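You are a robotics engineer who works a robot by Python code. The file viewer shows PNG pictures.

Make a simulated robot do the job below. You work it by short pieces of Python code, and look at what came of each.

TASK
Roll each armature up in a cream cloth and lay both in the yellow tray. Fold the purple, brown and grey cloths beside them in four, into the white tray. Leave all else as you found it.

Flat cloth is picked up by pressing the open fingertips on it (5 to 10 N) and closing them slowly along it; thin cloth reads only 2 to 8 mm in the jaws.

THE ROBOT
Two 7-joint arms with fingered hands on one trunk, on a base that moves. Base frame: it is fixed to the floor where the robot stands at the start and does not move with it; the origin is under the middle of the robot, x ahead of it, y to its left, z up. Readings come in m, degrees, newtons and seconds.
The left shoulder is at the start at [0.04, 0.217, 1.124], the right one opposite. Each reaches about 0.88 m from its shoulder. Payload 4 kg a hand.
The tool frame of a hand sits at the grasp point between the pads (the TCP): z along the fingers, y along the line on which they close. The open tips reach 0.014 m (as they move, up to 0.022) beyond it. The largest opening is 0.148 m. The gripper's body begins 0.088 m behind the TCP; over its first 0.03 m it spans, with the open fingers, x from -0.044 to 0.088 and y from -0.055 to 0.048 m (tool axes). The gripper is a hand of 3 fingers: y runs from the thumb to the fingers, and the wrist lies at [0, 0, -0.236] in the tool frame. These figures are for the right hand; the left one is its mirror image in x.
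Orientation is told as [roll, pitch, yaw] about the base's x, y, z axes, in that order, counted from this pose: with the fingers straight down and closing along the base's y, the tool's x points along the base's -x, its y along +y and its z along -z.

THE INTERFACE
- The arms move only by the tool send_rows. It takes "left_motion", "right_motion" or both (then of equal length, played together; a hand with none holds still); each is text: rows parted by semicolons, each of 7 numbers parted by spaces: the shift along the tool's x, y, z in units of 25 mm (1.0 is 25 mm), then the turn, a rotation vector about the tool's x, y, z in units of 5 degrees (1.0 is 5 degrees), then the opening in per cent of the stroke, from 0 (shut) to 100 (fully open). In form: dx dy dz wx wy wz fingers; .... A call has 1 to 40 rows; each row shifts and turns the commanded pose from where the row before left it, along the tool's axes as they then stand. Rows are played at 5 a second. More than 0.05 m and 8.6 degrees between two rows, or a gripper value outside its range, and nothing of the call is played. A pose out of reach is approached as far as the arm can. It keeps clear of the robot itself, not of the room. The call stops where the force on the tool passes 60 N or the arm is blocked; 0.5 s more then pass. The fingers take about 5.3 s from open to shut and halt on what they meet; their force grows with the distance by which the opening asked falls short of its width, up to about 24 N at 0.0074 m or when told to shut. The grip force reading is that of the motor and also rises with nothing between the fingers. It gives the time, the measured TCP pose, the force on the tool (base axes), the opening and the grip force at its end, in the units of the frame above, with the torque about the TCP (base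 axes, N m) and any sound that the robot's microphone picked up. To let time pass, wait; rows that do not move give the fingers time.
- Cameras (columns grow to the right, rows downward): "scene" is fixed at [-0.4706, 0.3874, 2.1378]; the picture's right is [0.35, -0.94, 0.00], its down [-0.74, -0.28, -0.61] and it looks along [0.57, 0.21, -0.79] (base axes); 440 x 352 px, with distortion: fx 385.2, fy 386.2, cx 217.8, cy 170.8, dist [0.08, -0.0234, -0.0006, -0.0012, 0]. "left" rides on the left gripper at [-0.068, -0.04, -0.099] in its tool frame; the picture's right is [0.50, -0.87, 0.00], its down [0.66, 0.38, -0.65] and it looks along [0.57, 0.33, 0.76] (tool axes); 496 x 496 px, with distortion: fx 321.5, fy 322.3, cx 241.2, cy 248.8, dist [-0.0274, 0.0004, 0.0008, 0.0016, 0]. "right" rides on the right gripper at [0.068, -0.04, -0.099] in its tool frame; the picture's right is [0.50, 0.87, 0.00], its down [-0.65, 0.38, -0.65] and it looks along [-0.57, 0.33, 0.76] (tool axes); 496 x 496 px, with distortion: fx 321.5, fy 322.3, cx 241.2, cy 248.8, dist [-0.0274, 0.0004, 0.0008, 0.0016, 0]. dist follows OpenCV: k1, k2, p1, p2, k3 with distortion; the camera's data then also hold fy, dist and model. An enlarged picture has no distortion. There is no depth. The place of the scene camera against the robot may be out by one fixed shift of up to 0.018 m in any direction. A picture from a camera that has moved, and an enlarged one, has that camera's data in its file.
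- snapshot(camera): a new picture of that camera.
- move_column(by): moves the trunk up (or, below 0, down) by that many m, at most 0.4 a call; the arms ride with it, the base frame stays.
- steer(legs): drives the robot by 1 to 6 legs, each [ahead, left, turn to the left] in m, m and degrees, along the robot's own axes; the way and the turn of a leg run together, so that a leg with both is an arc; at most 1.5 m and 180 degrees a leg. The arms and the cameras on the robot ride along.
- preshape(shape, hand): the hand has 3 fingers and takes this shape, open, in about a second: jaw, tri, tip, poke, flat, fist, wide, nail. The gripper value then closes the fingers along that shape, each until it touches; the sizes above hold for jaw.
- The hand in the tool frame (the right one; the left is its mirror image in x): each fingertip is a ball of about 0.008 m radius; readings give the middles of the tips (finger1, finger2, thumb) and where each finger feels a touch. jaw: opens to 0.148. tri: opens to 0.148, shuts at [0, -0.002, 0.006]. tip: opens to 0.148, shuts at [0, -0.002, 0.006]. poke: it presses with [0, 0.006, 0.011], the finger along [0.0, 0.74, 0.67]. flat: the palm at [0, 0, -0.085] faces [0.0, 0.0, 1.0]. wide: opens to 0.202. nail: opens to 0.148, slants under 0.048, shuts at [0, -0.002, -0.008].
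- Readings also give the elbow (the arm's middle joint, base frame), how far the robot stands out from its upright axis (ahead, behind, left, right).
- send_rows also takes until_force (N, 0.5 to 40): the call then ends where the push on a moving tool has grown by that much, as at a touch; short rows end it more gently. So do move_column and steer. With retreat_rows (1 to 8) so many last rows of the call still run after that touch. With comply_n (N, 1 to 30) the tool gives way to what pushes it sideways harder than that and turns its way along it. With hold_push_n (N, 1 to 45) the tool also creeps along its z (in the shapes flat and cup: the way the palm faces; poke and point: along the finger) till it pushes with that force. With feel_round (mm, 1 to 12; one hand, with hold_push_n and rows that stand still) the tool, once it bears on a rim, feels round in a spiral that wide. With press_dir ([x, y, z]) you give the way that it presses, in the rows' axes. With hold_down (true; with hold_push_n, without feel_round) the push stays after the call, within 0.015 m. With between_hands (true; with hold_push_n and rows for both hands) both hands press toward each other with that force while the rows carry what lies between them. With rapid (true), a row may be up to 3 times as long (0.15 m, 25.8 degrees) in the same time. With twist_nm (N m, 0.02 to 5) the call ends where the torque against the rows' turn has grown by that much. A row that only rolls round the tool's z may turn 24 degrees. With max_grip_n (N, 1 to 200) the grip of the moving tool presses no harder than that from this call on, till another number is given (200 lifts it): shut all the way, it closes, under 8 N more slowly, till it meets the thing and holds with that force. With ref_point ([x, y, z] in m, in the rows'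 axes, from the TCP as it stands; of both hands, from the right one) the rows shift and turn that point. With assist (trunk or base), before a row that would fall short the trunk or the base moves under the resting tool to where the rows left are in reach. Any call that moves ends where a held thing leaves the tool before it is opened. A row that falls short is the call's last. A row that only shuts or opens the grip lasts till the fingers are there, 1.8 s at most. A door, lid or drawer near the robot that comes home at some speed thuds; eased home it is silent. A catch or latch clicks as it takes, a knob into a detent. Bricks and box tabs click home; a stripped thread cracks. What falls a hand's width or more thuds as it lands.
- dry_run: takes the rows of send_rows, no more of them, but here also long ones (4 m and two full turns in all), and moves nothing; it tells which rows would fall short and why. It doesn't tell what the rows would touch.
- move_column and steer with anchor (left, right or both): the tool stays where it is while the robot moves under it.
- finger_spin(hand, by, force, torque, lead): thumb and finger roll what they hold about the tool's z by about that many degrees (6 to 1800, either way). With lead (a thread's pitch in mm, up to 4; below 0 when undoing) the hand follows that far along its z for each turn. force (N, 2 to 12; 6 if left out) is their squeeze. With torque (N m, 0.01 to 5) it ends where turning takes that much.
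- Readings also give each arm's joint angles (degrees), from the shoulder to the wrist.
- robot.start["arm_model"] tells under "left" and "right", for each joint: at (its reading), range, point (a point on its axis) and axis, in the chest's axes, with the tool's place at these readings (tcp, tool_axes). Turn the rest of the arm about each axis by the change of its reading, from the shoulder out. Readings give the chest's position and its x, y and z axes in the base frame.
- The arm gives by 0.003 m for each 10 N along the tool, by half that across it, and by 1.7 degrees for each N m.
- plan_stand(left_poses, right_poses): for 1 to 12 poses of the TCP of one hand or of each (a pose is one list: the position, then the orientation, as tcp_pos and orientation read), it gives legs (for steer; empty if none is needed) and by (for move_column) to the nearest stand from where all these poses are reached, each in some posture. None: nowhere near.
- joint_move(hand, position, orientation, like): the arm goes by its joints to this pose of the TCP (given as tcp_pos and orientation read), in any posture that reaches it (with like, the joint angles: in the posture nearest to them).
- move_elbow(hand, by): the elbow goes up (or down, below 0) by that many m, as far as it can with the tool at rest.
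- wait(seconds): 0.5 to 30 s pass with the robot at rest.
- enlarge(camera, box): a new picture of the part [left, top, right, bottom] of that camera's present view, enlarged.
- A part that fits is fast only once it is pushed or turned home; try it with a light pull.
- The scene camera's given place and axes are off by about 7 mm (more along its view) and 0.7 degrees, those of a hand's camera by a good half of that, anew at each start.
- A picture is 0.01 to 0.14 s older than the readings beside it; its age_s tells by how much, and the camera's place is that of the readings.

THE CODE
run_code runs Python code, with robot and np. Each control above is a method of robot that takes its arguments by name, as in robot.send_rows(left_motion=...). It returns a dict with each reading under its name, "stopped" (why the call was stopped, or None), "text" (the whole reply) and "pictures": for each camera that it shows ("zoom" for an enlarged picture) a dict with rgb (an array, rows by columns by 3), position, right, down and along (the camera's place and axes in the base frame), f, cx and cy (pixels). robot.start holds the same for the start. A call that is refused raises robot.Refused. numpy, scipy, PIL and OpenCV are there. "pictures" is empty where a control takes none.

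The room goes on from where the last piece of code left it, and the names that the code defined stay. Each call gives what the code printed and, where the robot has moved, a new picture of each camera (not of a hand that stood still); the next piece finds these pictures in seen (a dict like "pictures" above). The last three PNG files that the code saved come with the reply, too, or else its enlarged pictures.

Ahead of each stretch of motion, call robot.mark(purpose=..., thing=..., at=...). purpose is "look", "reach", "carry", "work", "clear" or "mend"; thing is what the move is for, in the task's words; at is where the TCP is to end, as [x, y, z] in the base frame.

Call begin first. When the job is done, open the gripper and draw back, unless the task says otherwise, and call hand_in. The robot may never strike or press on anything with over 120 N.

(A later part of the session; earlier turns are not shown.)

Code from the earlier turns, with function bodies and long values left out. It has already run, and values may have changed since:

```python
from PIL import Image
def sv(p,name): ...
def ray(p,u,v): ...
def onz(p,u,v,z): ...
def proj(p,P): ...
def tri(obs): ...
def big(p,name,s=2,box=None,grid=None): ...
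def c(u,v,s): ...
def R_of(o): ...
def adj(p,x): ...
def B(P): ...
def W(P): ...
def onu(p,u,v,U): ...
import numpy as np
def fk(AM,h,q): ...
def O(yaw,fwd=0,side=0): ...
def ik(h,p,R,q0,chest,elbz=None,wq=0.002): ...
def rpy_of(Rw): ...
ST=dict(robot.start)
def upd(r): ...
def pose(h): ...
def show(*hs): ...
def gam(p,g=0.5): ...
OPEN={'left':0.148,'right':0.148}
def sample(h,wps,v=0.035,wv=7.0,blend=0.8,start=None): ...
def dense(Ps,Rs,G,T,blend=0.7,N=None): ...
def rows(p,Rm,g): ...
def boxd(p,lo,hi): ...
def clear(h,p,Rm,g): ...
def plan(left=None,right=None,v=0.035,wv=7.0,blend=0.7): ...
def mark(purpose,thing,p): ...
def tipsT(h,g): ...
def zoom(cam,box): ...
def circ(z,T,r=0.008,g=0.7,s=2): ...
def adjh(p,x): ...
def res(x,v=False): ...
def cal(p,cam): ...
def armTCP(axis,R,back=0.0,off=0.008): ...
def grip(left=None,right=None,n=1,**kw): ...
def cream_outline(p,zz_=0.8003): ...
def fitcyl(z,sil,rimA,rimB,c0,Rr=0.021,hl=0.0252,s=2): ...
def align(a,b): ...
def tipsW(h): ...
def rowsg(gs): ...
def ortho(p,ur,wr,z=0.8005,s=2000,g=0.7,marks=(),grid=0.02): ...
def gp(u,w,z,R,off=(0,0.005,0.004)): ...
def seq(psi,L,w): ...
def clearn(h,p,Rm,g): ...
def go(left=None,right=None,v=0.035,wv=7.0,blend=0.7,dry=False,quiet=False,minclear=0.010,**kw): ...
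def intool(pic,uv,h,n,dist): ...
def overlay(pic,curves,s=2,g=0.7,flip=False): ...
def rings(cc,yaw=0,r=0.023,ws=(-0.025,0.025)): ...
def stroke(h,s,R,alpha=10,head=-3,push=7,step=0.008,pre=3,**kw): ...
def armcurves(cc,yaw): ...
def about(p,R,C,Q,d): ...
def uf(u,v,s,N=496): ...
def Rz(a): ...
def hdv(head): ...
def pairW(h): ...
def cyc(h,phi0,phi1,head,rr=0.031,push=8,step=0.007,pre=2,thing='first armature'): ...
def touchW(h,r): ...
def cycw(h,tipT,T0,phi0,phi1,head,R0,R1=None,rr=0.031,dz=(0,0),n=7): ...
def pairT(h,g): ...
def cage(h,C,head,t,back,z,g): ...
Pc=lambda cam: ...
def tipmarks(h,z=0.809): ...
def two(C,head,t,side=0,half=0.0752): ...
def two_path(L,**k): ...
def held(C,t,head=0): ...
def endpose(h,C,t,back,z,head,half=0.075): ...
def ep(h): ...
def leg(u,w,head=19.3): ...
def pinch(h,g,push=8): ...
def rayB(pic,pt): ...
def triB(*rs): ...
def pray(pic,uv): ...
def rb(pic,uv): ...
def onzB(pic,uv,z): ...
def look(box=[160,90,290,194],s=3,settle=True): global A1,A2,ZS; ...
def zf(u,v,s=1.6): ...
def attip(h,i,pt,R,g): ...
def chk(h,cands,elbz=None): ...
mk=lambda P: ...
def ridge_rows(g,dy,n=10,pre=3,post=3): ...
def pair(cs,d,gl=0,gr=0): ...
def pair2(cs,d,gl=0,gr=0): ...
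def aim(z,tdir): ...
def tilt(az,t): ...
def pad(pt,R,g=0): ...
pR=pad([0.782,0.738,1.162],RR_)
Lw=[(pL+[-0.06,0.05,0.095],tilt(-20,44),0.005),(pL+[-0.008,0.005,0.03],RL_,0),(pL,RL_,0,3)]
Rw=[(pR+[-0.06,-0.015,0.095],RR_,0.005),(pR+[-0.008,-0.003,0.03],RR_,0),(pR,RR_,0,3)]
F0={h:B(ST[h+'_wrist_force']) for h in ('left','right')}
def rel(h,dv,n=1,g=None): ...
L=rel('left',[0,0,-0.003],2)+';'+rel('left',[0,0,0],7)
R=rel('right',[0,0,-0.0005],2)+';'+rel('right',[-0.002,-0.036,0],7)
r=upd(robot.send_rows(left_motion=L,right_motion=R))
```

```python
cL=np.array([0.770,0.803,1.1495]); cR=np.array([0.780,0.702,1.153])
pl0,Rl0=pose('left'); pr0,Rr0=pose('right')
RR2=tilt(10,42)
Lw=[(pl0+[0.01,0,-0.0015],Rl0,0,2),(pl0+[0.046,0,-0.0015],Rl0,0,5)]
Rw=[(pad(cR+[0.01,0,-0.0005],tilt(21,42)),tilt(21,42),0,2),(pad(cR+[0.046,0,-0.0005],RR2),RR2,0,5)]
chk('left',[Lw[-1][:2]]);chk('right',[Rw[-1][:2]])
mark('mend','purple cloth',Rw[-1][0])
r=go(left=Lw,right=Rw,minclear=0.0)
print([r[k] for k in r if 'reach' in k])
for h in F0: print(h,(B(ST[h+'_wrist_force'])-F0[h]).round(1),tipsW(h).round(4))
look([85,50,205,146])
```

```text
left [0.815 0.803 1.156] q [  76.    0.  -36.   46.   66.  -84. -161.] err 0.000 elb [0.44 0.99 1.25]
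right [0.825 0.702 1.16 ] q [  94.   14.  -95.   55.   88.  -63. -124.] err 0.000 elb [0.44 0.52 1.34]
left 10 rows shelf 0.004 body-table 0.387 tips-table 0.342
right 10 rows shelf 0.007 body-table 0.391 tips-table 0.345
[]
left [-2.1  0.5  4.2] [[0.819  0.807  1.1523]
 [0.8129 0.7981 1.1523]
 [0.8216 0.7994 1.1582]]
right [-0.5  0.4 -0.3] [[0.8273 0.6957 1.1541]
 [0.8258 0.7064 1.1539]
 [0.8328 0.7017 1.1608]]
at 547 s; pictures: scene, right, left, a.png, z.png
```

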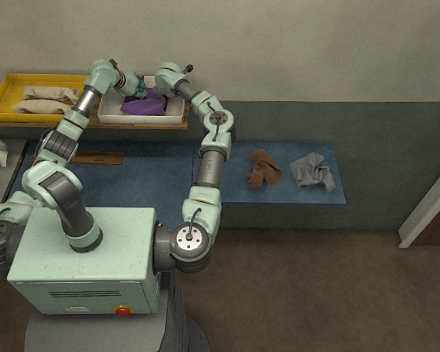

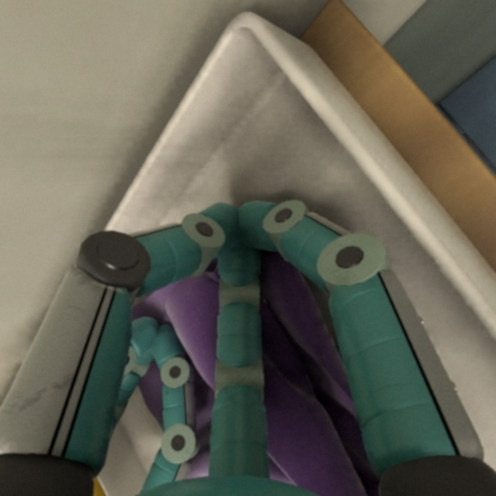

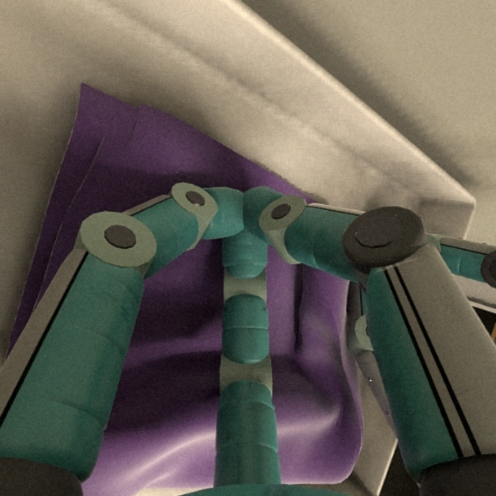

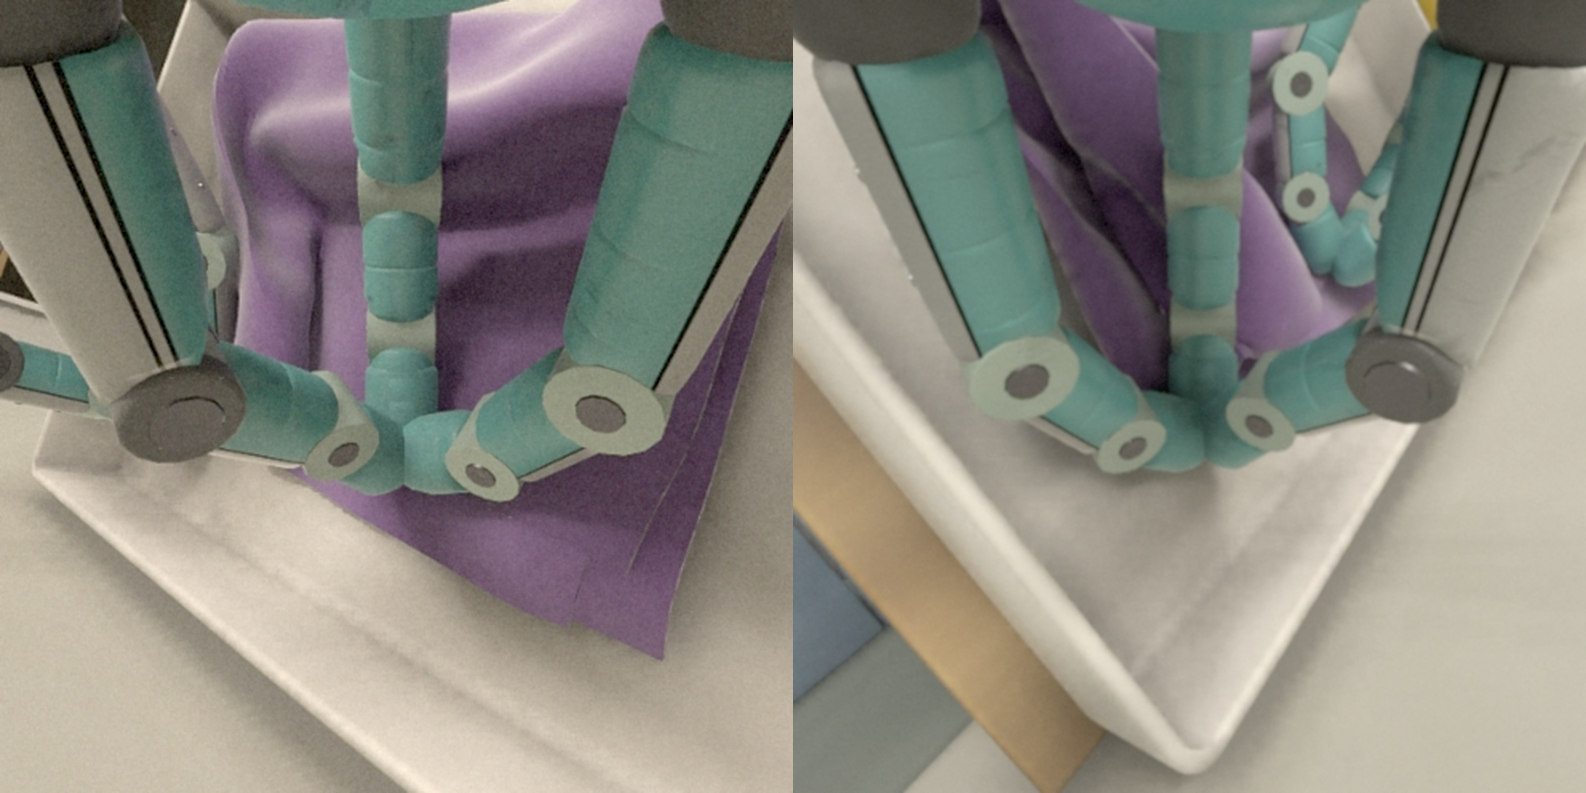

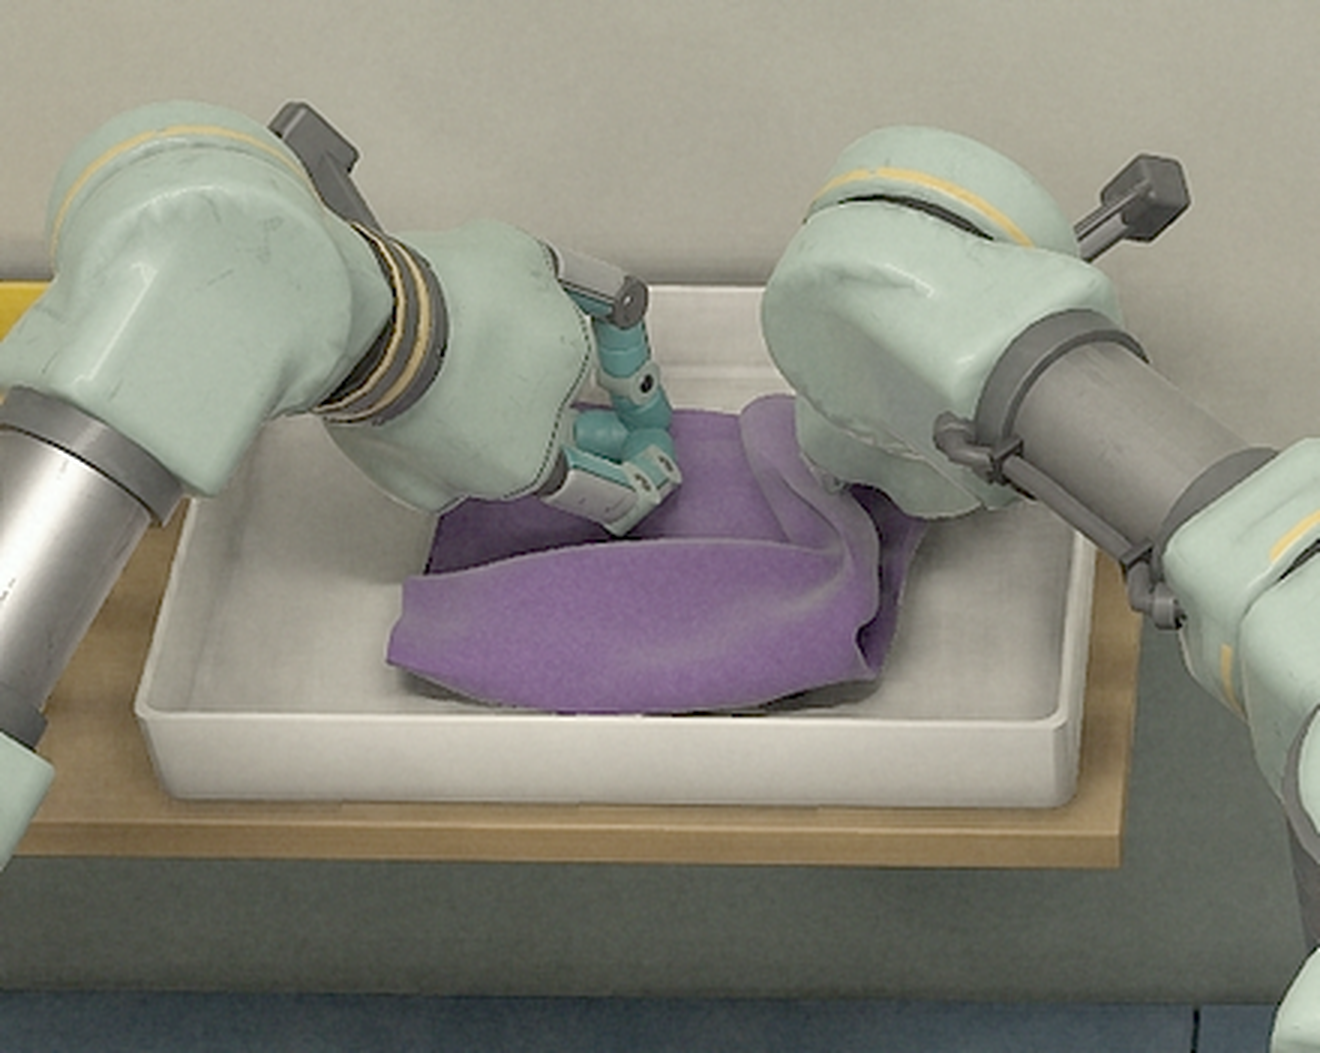

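```python
RR3=tilt(25,36)
mark('mend','purple cloth',[0.74,0.71,1.235])
r=go(right=[(pose('right')[0]+[-0.008,0,0.03],RR2,0),([0.735,0.705,1.24],RR3,0)],v=0.025,minclear=0.0)
print([r[k] for k in r if 'reach' in k])
look([100,60,200,140])
```

```text
right 8 rows shelf 0.008 body-table 0.391 tips-table 0.345
[]
at 549 s; pictures: scene, right, a.png, z.png
```

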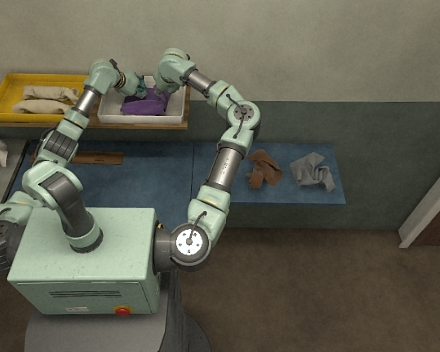

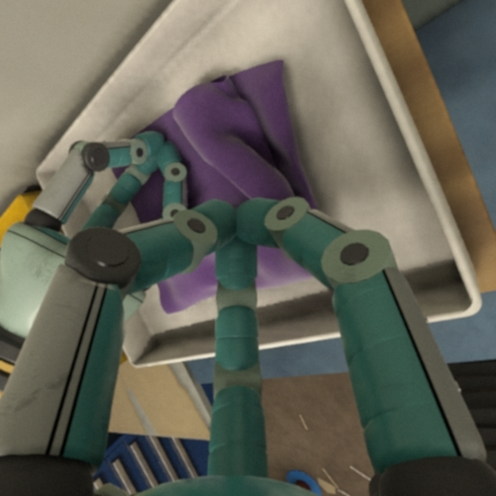

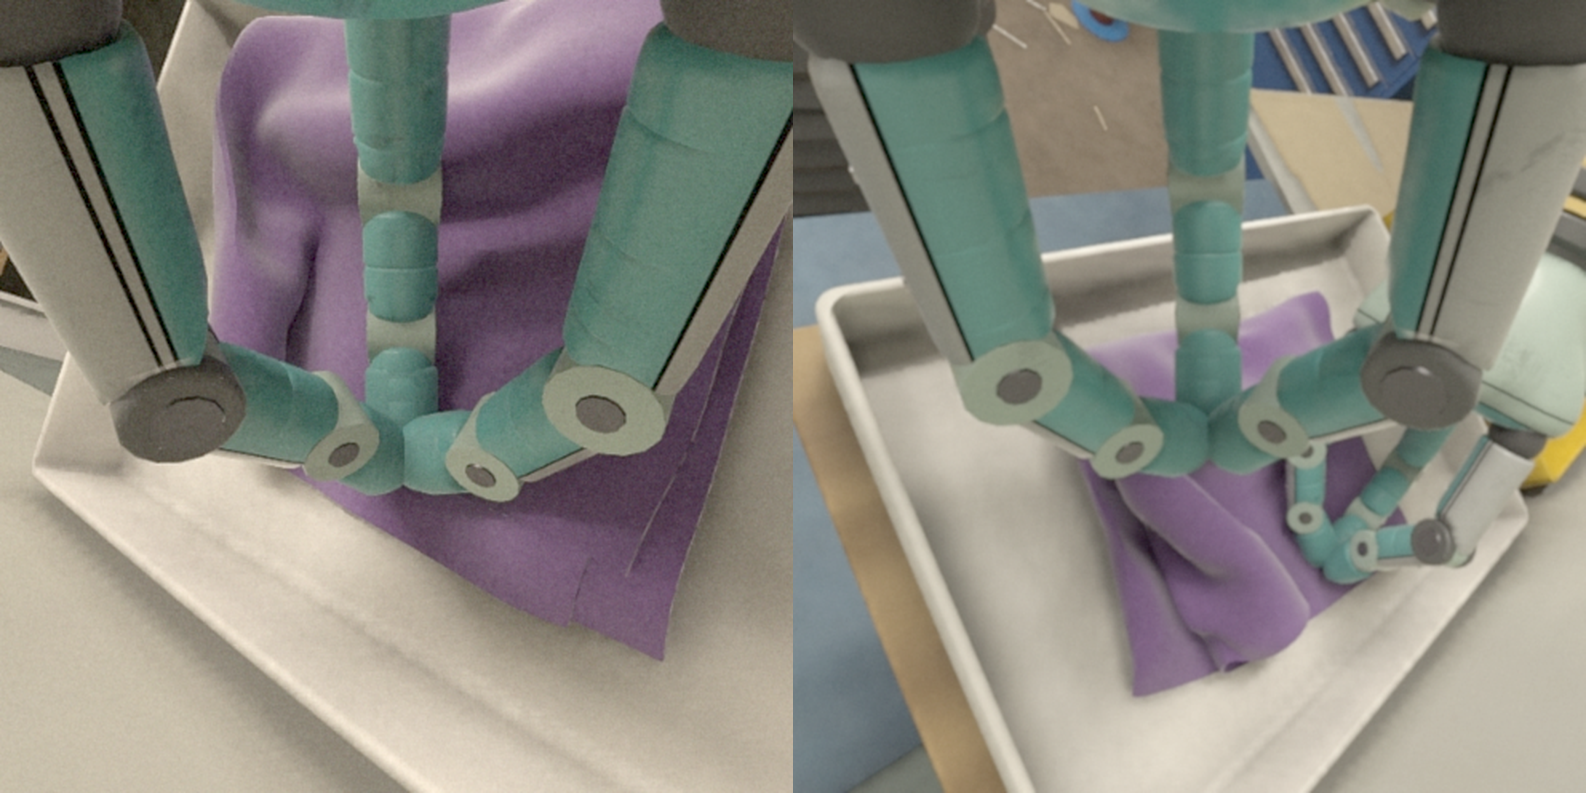

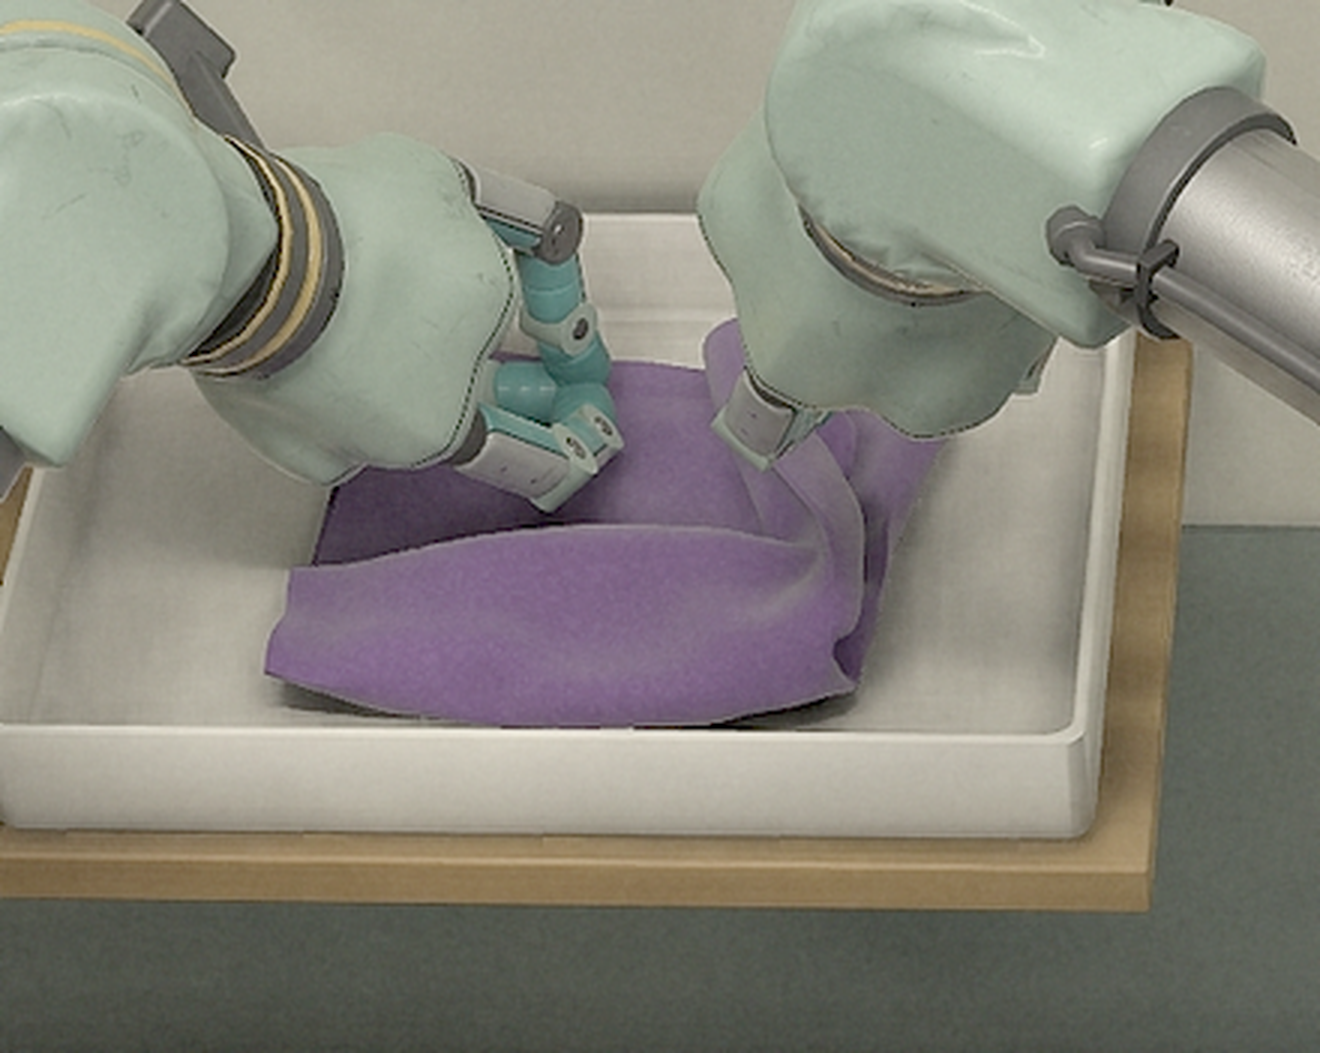

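```python
ZR=cal(zoom('right',[150,45,320,215]),'right')
Image.fromarray(overlay(ZR,[],2,0.5)).save('a.png')
Image.fromarray(ortho(ZR,(0.72,0.87),(0.64,0.84),z=1.150,s=4500,g=0.5,grid=0.01)).save('o.png')
show()
```

```text
t 549.1 stopped None base [0.0371 0.793 ] 19.3 chest z 1.3132
left [0.8154 0.8033 1.1576] rpy [-42.1  -0.2  57.9] F [0.  1.3 5.7] w 0.0 g 24.3 q [  75.    0.  -36.   48.   66.  -85. -159.] elb [0.43 1.   1.24]
right [0.7339 0.7049 1.239 ] rpy [-36.2   0.1 115. ] F [-0.3 -0.6 -1.5] w 0.0017 g 3.0 q [ 104.   26.  -92.   78.  105.  -76. -128.] elb [0.41 0.45 1.4 ]
at 549 s; pictures: a.png, o.png
```

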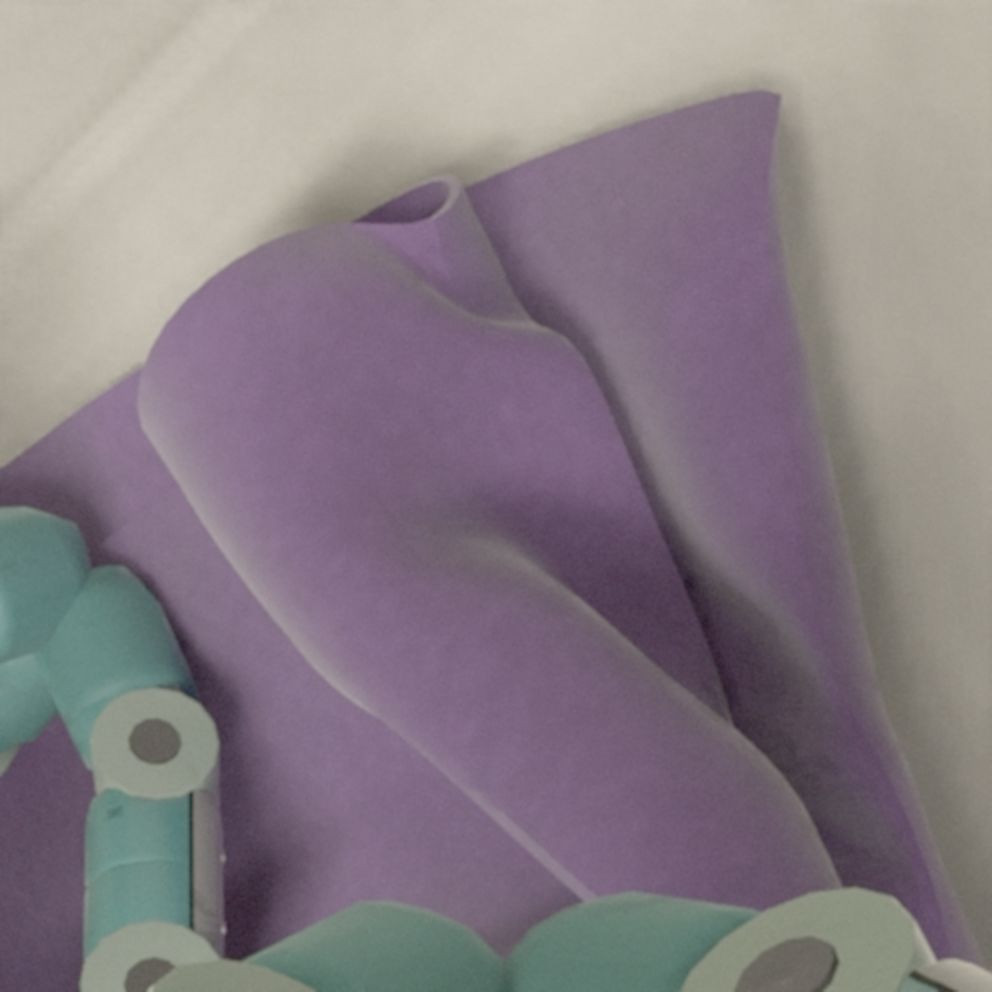

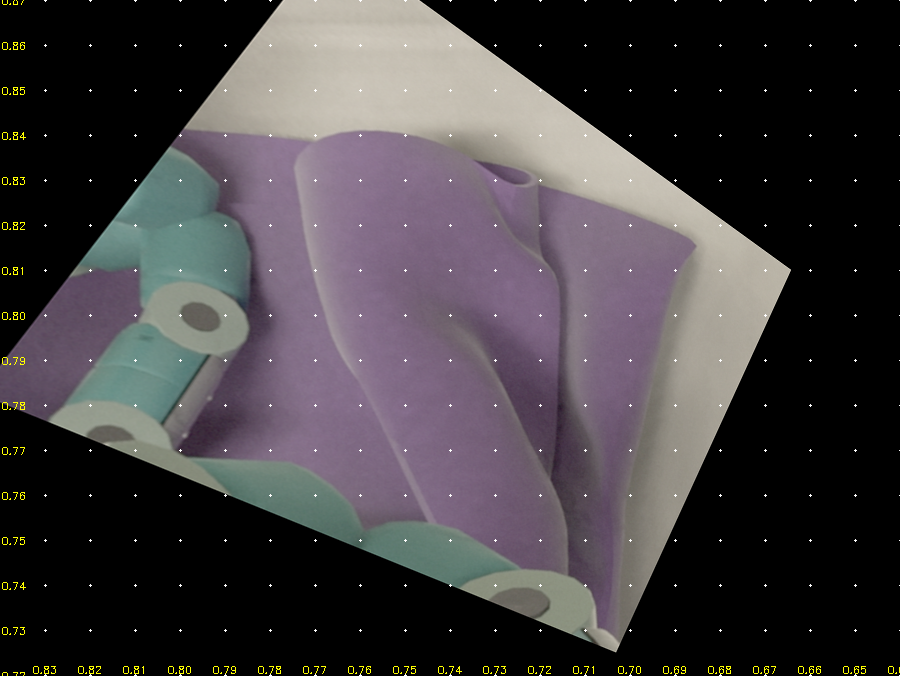

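```python
def pw(pt,az,t,n=None):
    R=tilt(az,t); return (pad(pt,R),R,0)+((n,) if n else ())
Lw=[pw([0.813,0.806,1.166],-32,42,2),pw([0.813,0.834,1.166],-30,42,3),pw([0.813,0.836,1.149],-30,42,3)]
Rw=[pw([0.77,0.745,1.205],25,38,2),pw([0.805,0.787,1.178],22,42,3),pw([0.807,0.789,1.1535],22,42,3)]
chk('left',[x[:2] for x in Lw]); chk('right',[x[:2] for x in Rw]+[pw([0.812,0.688,1.153],-10,40)[:2]])
mark('mend','purple cloth',Rw[-1][0])
r=go(left=Lw,right=Rw,minclear=0.0,blend=0.4)
print([r[k] for k in r if 'reach' in k])
for h in F0: print(h,(B(ST[h+'_wrist_force'])-F0[h]).round(1),tipsW(h).round(4))
look([100,60,200,140],settle=False)
```

```text
left [0.812 0.807 1.173] q [  77.    0.  -36.   47.   67.  -87. -159.] err 0.000 elb [0.44 0.99 1.25]
left [0.812 0.835 1.173] q [  75.    3.  -35.   51.   68.  -89. -157.] err 0.000 elb [0.44 1.01 1.25]
left [0.812 0.837 1.156] q [  74.    4.  -35.   51.   67.  -87. -158.] err 0.000 elb [0.43 1.02 1.23]
right [0.77  0.745 1.212] q [  99.   17.  -92.   65.  101.  -71. -133.] err 0.000 elb [0.43 0.5  1.37]
right [0.804 0.787 1.185] q [  96.    9.  -93.   54.   93.  -63. -133.] err 0.000 elb [0.44 0.55 1.35]
right [0.806 0.789 1.161] q [  94.    8.  -94.   53.   91.  -61. -133.] err 0.000 elb [0.44 0.55 1.33]
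right [0.811 0.688 1.16 ] q [  97.    9. -102.   54.   88.  -76.  -96.] err 0.000 elb [0.44 0.54 1.35]
left 10 rows shelf 0.004 body-table 0.387 tips-table 0.342
right 10 rows shelf 0.008 body-table 0.392 tips-table 0.346
[]
left [-3.   2.4  8.5] [[0.817  0.8402 1.1524]
 [0.8107 0.8293 1.1515]
 [0.8209 0.8321 1.1588]]
right [ 0.2 -0.1 -0.2] [[0.8108 0.7857 1.1556]
 [0.8062 0.7943 1.1559]
 [0.8153 0.7933 1.1615]]
at 552 s; pictures: scene, right, left, a.png, z.png
```

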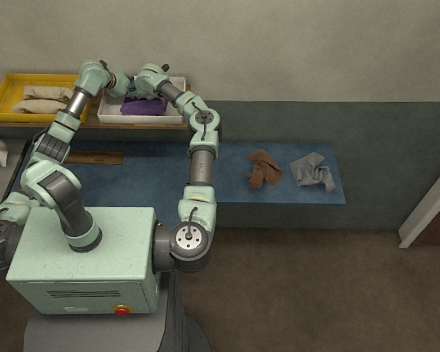

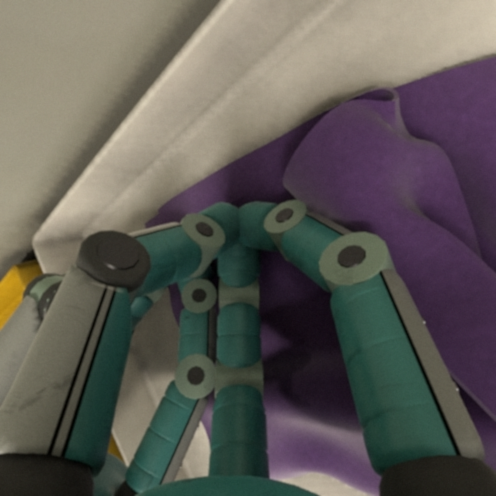

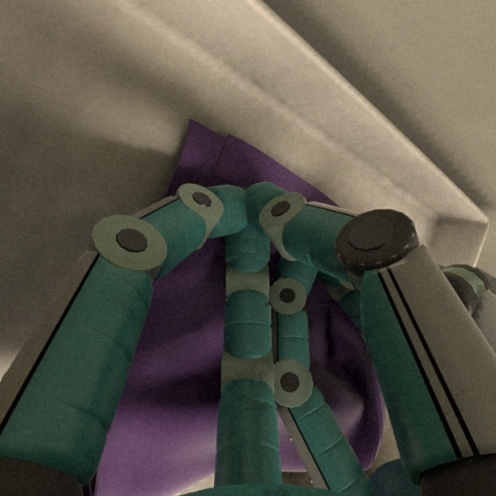

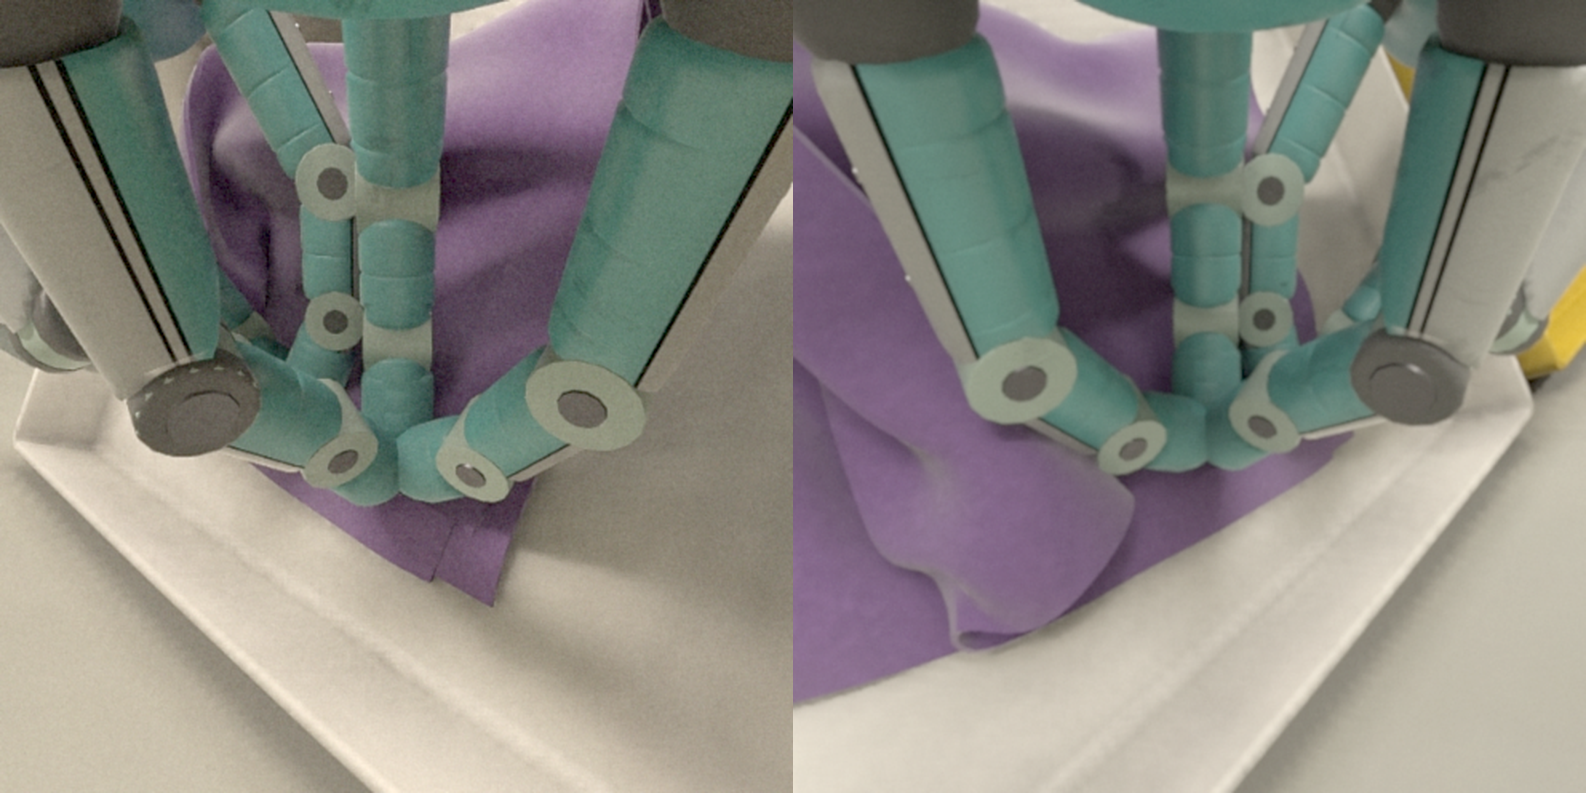

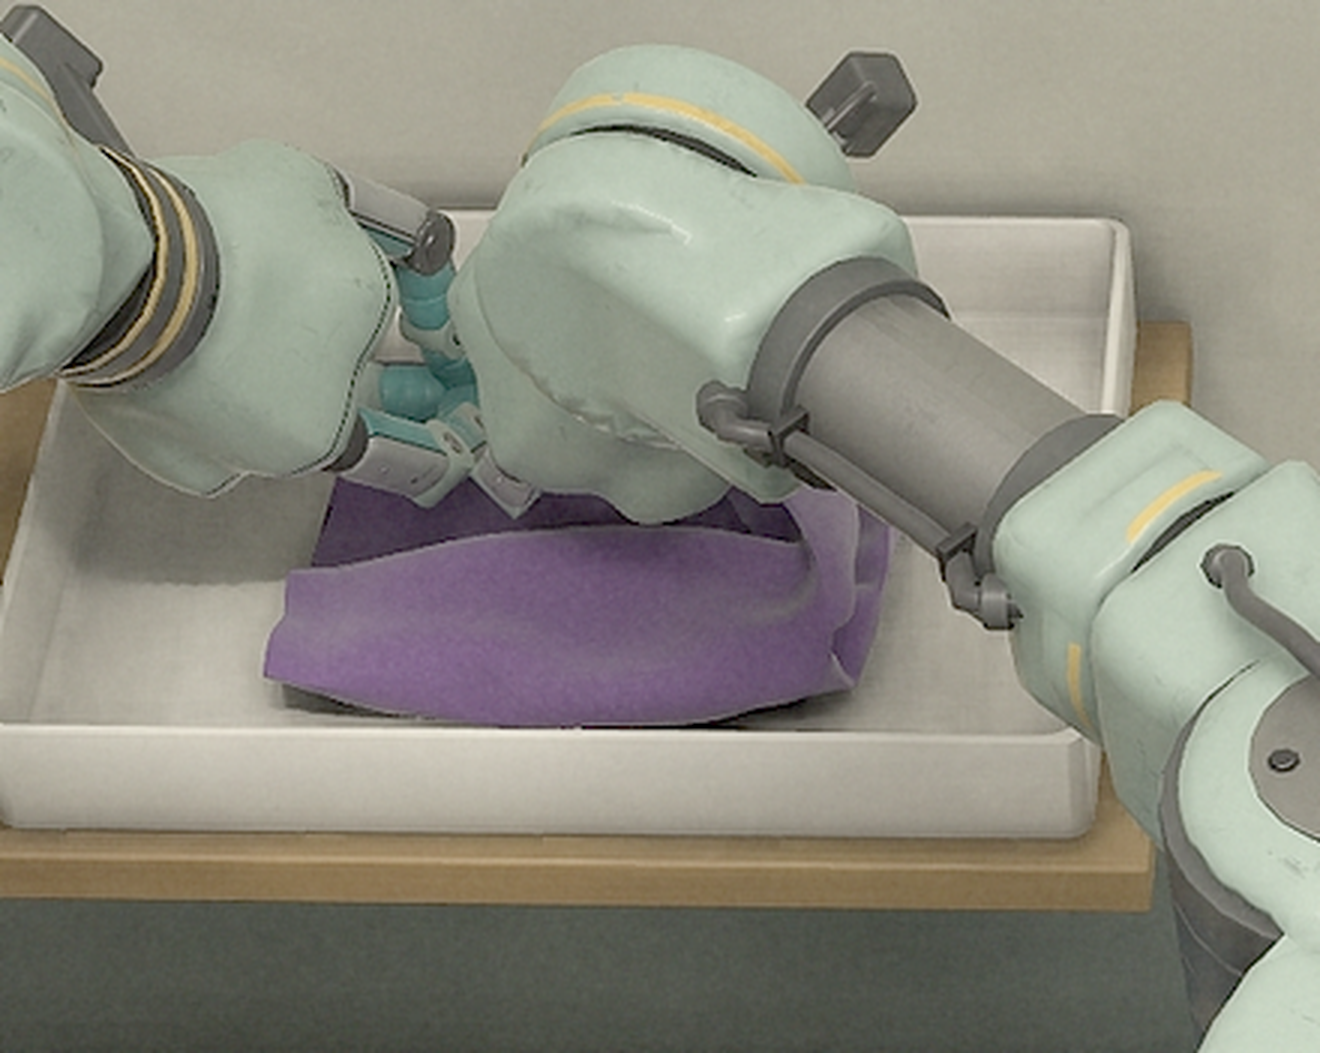

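```python
Rw=[pw([0.808,0.783,1.1508],21,42,2),pw([0.810,0.74,1.1508],6,42,5),pw([0.809,0.690,1.1508],-12,42,6)]
mark('mend','purple cloth',Rw[-1][0])
r=go(right=Rw,minclear=0.0,blend=0.5)
print([r[k] for k in r if 'reach' in k])
for h in F0: print(h,(B(ST[h+'_wrist_force'])-F0[h]).round(1),tipsW(h).round(4))
look([100,60,200,140],settle=False)
```

```text
right 15 rows shelf 0.005 body-table 0.389 tips-table 0.343
[]
left [-1.   1.7  5.8] [[0.8169 0.8405 1.1517]
 [0.8127 0.8313 1.1527]
 [0.821  0.8334 1.157 ]]
right [1.  1.8 1.1] [[0.8072 0.6852 1.1526]
 [0.8099 0.6959 1.153 ]
 [0.8153 0.6881 1.1581]]
at 556 s; pictures: scene, right, a.png, z.png
```

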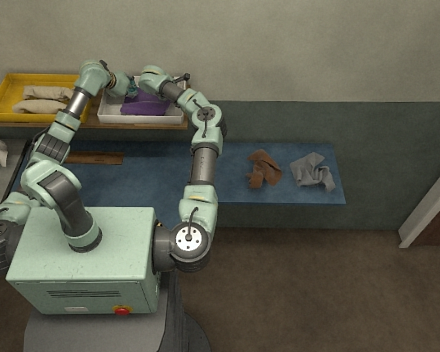

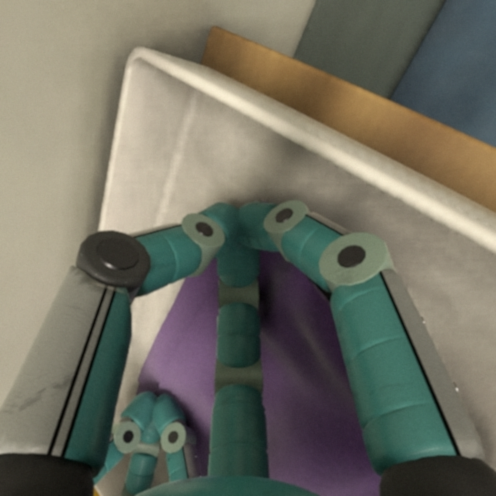

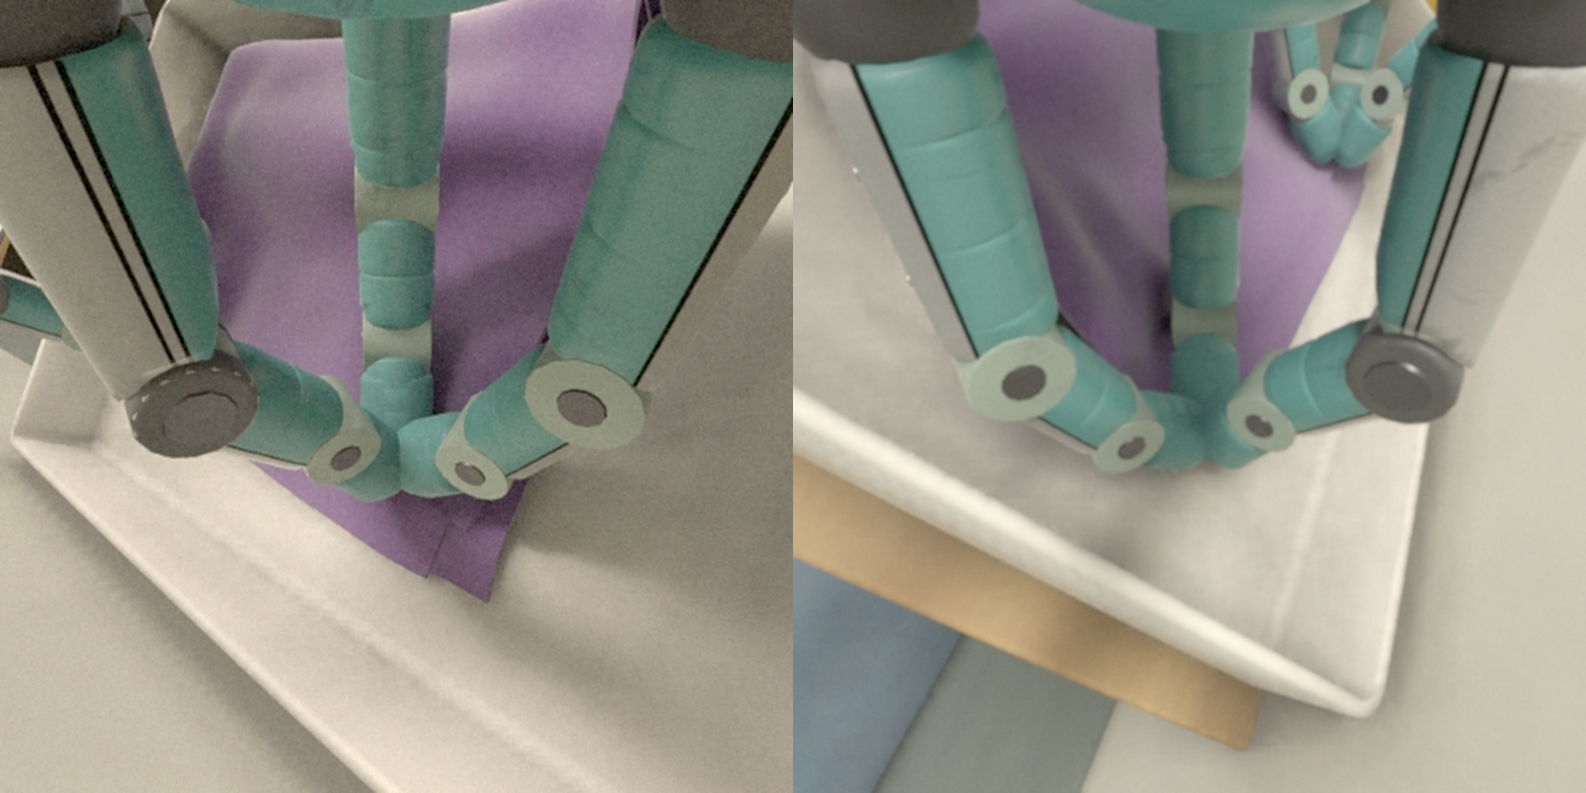

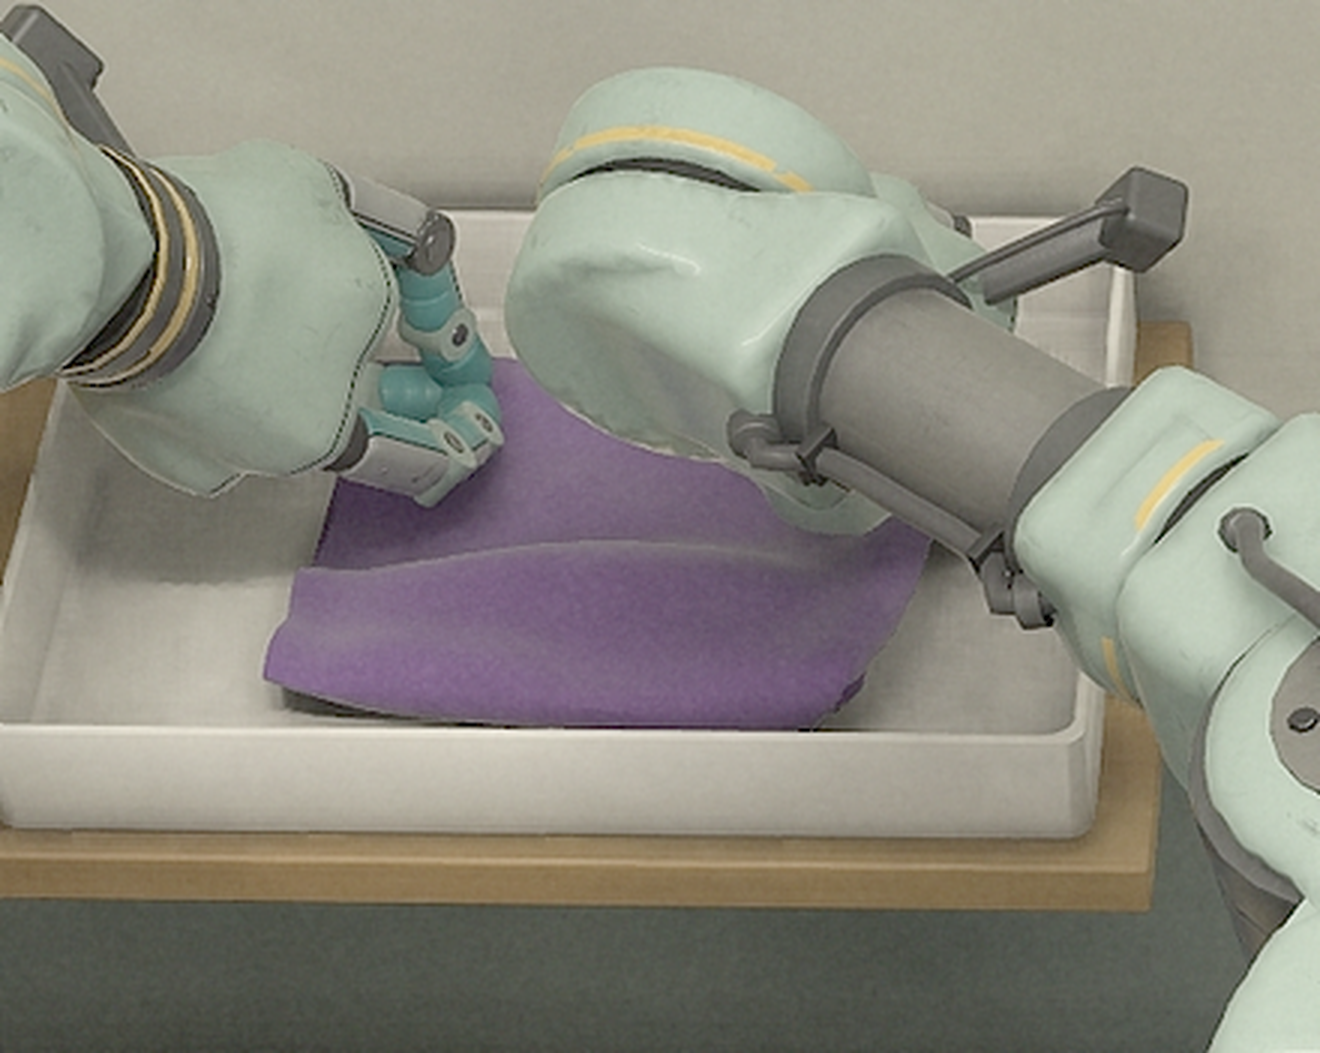

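```python
Rw=[pw([0.806,0.692,1.175],-8,42,2),pw([0.795,0.78,1.185],18,41,4),pw([0.792,0.795,1.1512],20,40,3),pw([0.755,0.800,1.1512],18,31,4),pw([0.719,0.805,1.152],14,22,4)]
chk('right',[x[:2] for x in Rw])
mark('mend','purple cloth',Rw[-1][0])
r=go(right=Rw,minclear=0.0,blend=0.4)
print([r[k] for k in r if 'reach' in k])
for h in F0: print(h,(B(ST[h+'_wrist_force'])-F0[h]).round(1),tipsW(h).round(4))
look([100,60,200,140],settle=False)
```

```text
right [0.805 0.692 1.182] q [ 98.  12. -99.  60.  85. -78. -94.] err 0.000 elb [0.44 0.53 1.36]
right [0.794 0.78  1.192] q [  96.   10.  -91.   58.   91.  -68. -125.] err 0.000 elb [0.44 0.54 1.35]
right [0.791 0.795 1.158] q [  93.    8.  -92.   57.   89.  -66. -127.] err 0.000 elb [0.44 0.55 1.33]
right [0.755 0.8   1.158] q [  96.    6.  -93.   57.  100.  -78. -121.] err 0.000 elb [0.44 0.56 1.35]
right [0.72  0.805 1.159] q [  98.    4.  -94.   56.  111.  -88. -114.] err 0.000 elb [0.44 0.58 1.37]
right 19 rows shelf 0.006 body-table 0.390 tips-table 0.344
[]
left [-1.4  0.7  6.1] [[0.817  0.8403 1.1516]
 [0.8127 0.8311 1.1526]
 [0.821  0.8332 1.1569]]
right [0.8 0.4 1. ] [[0.7214 0.8    1.1528]
 [0.718  0.8098 1.1532]
 [0.7275 0.8055 1.1557]]
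at 562 s; pictures: scene, right, a.png, z.png
```

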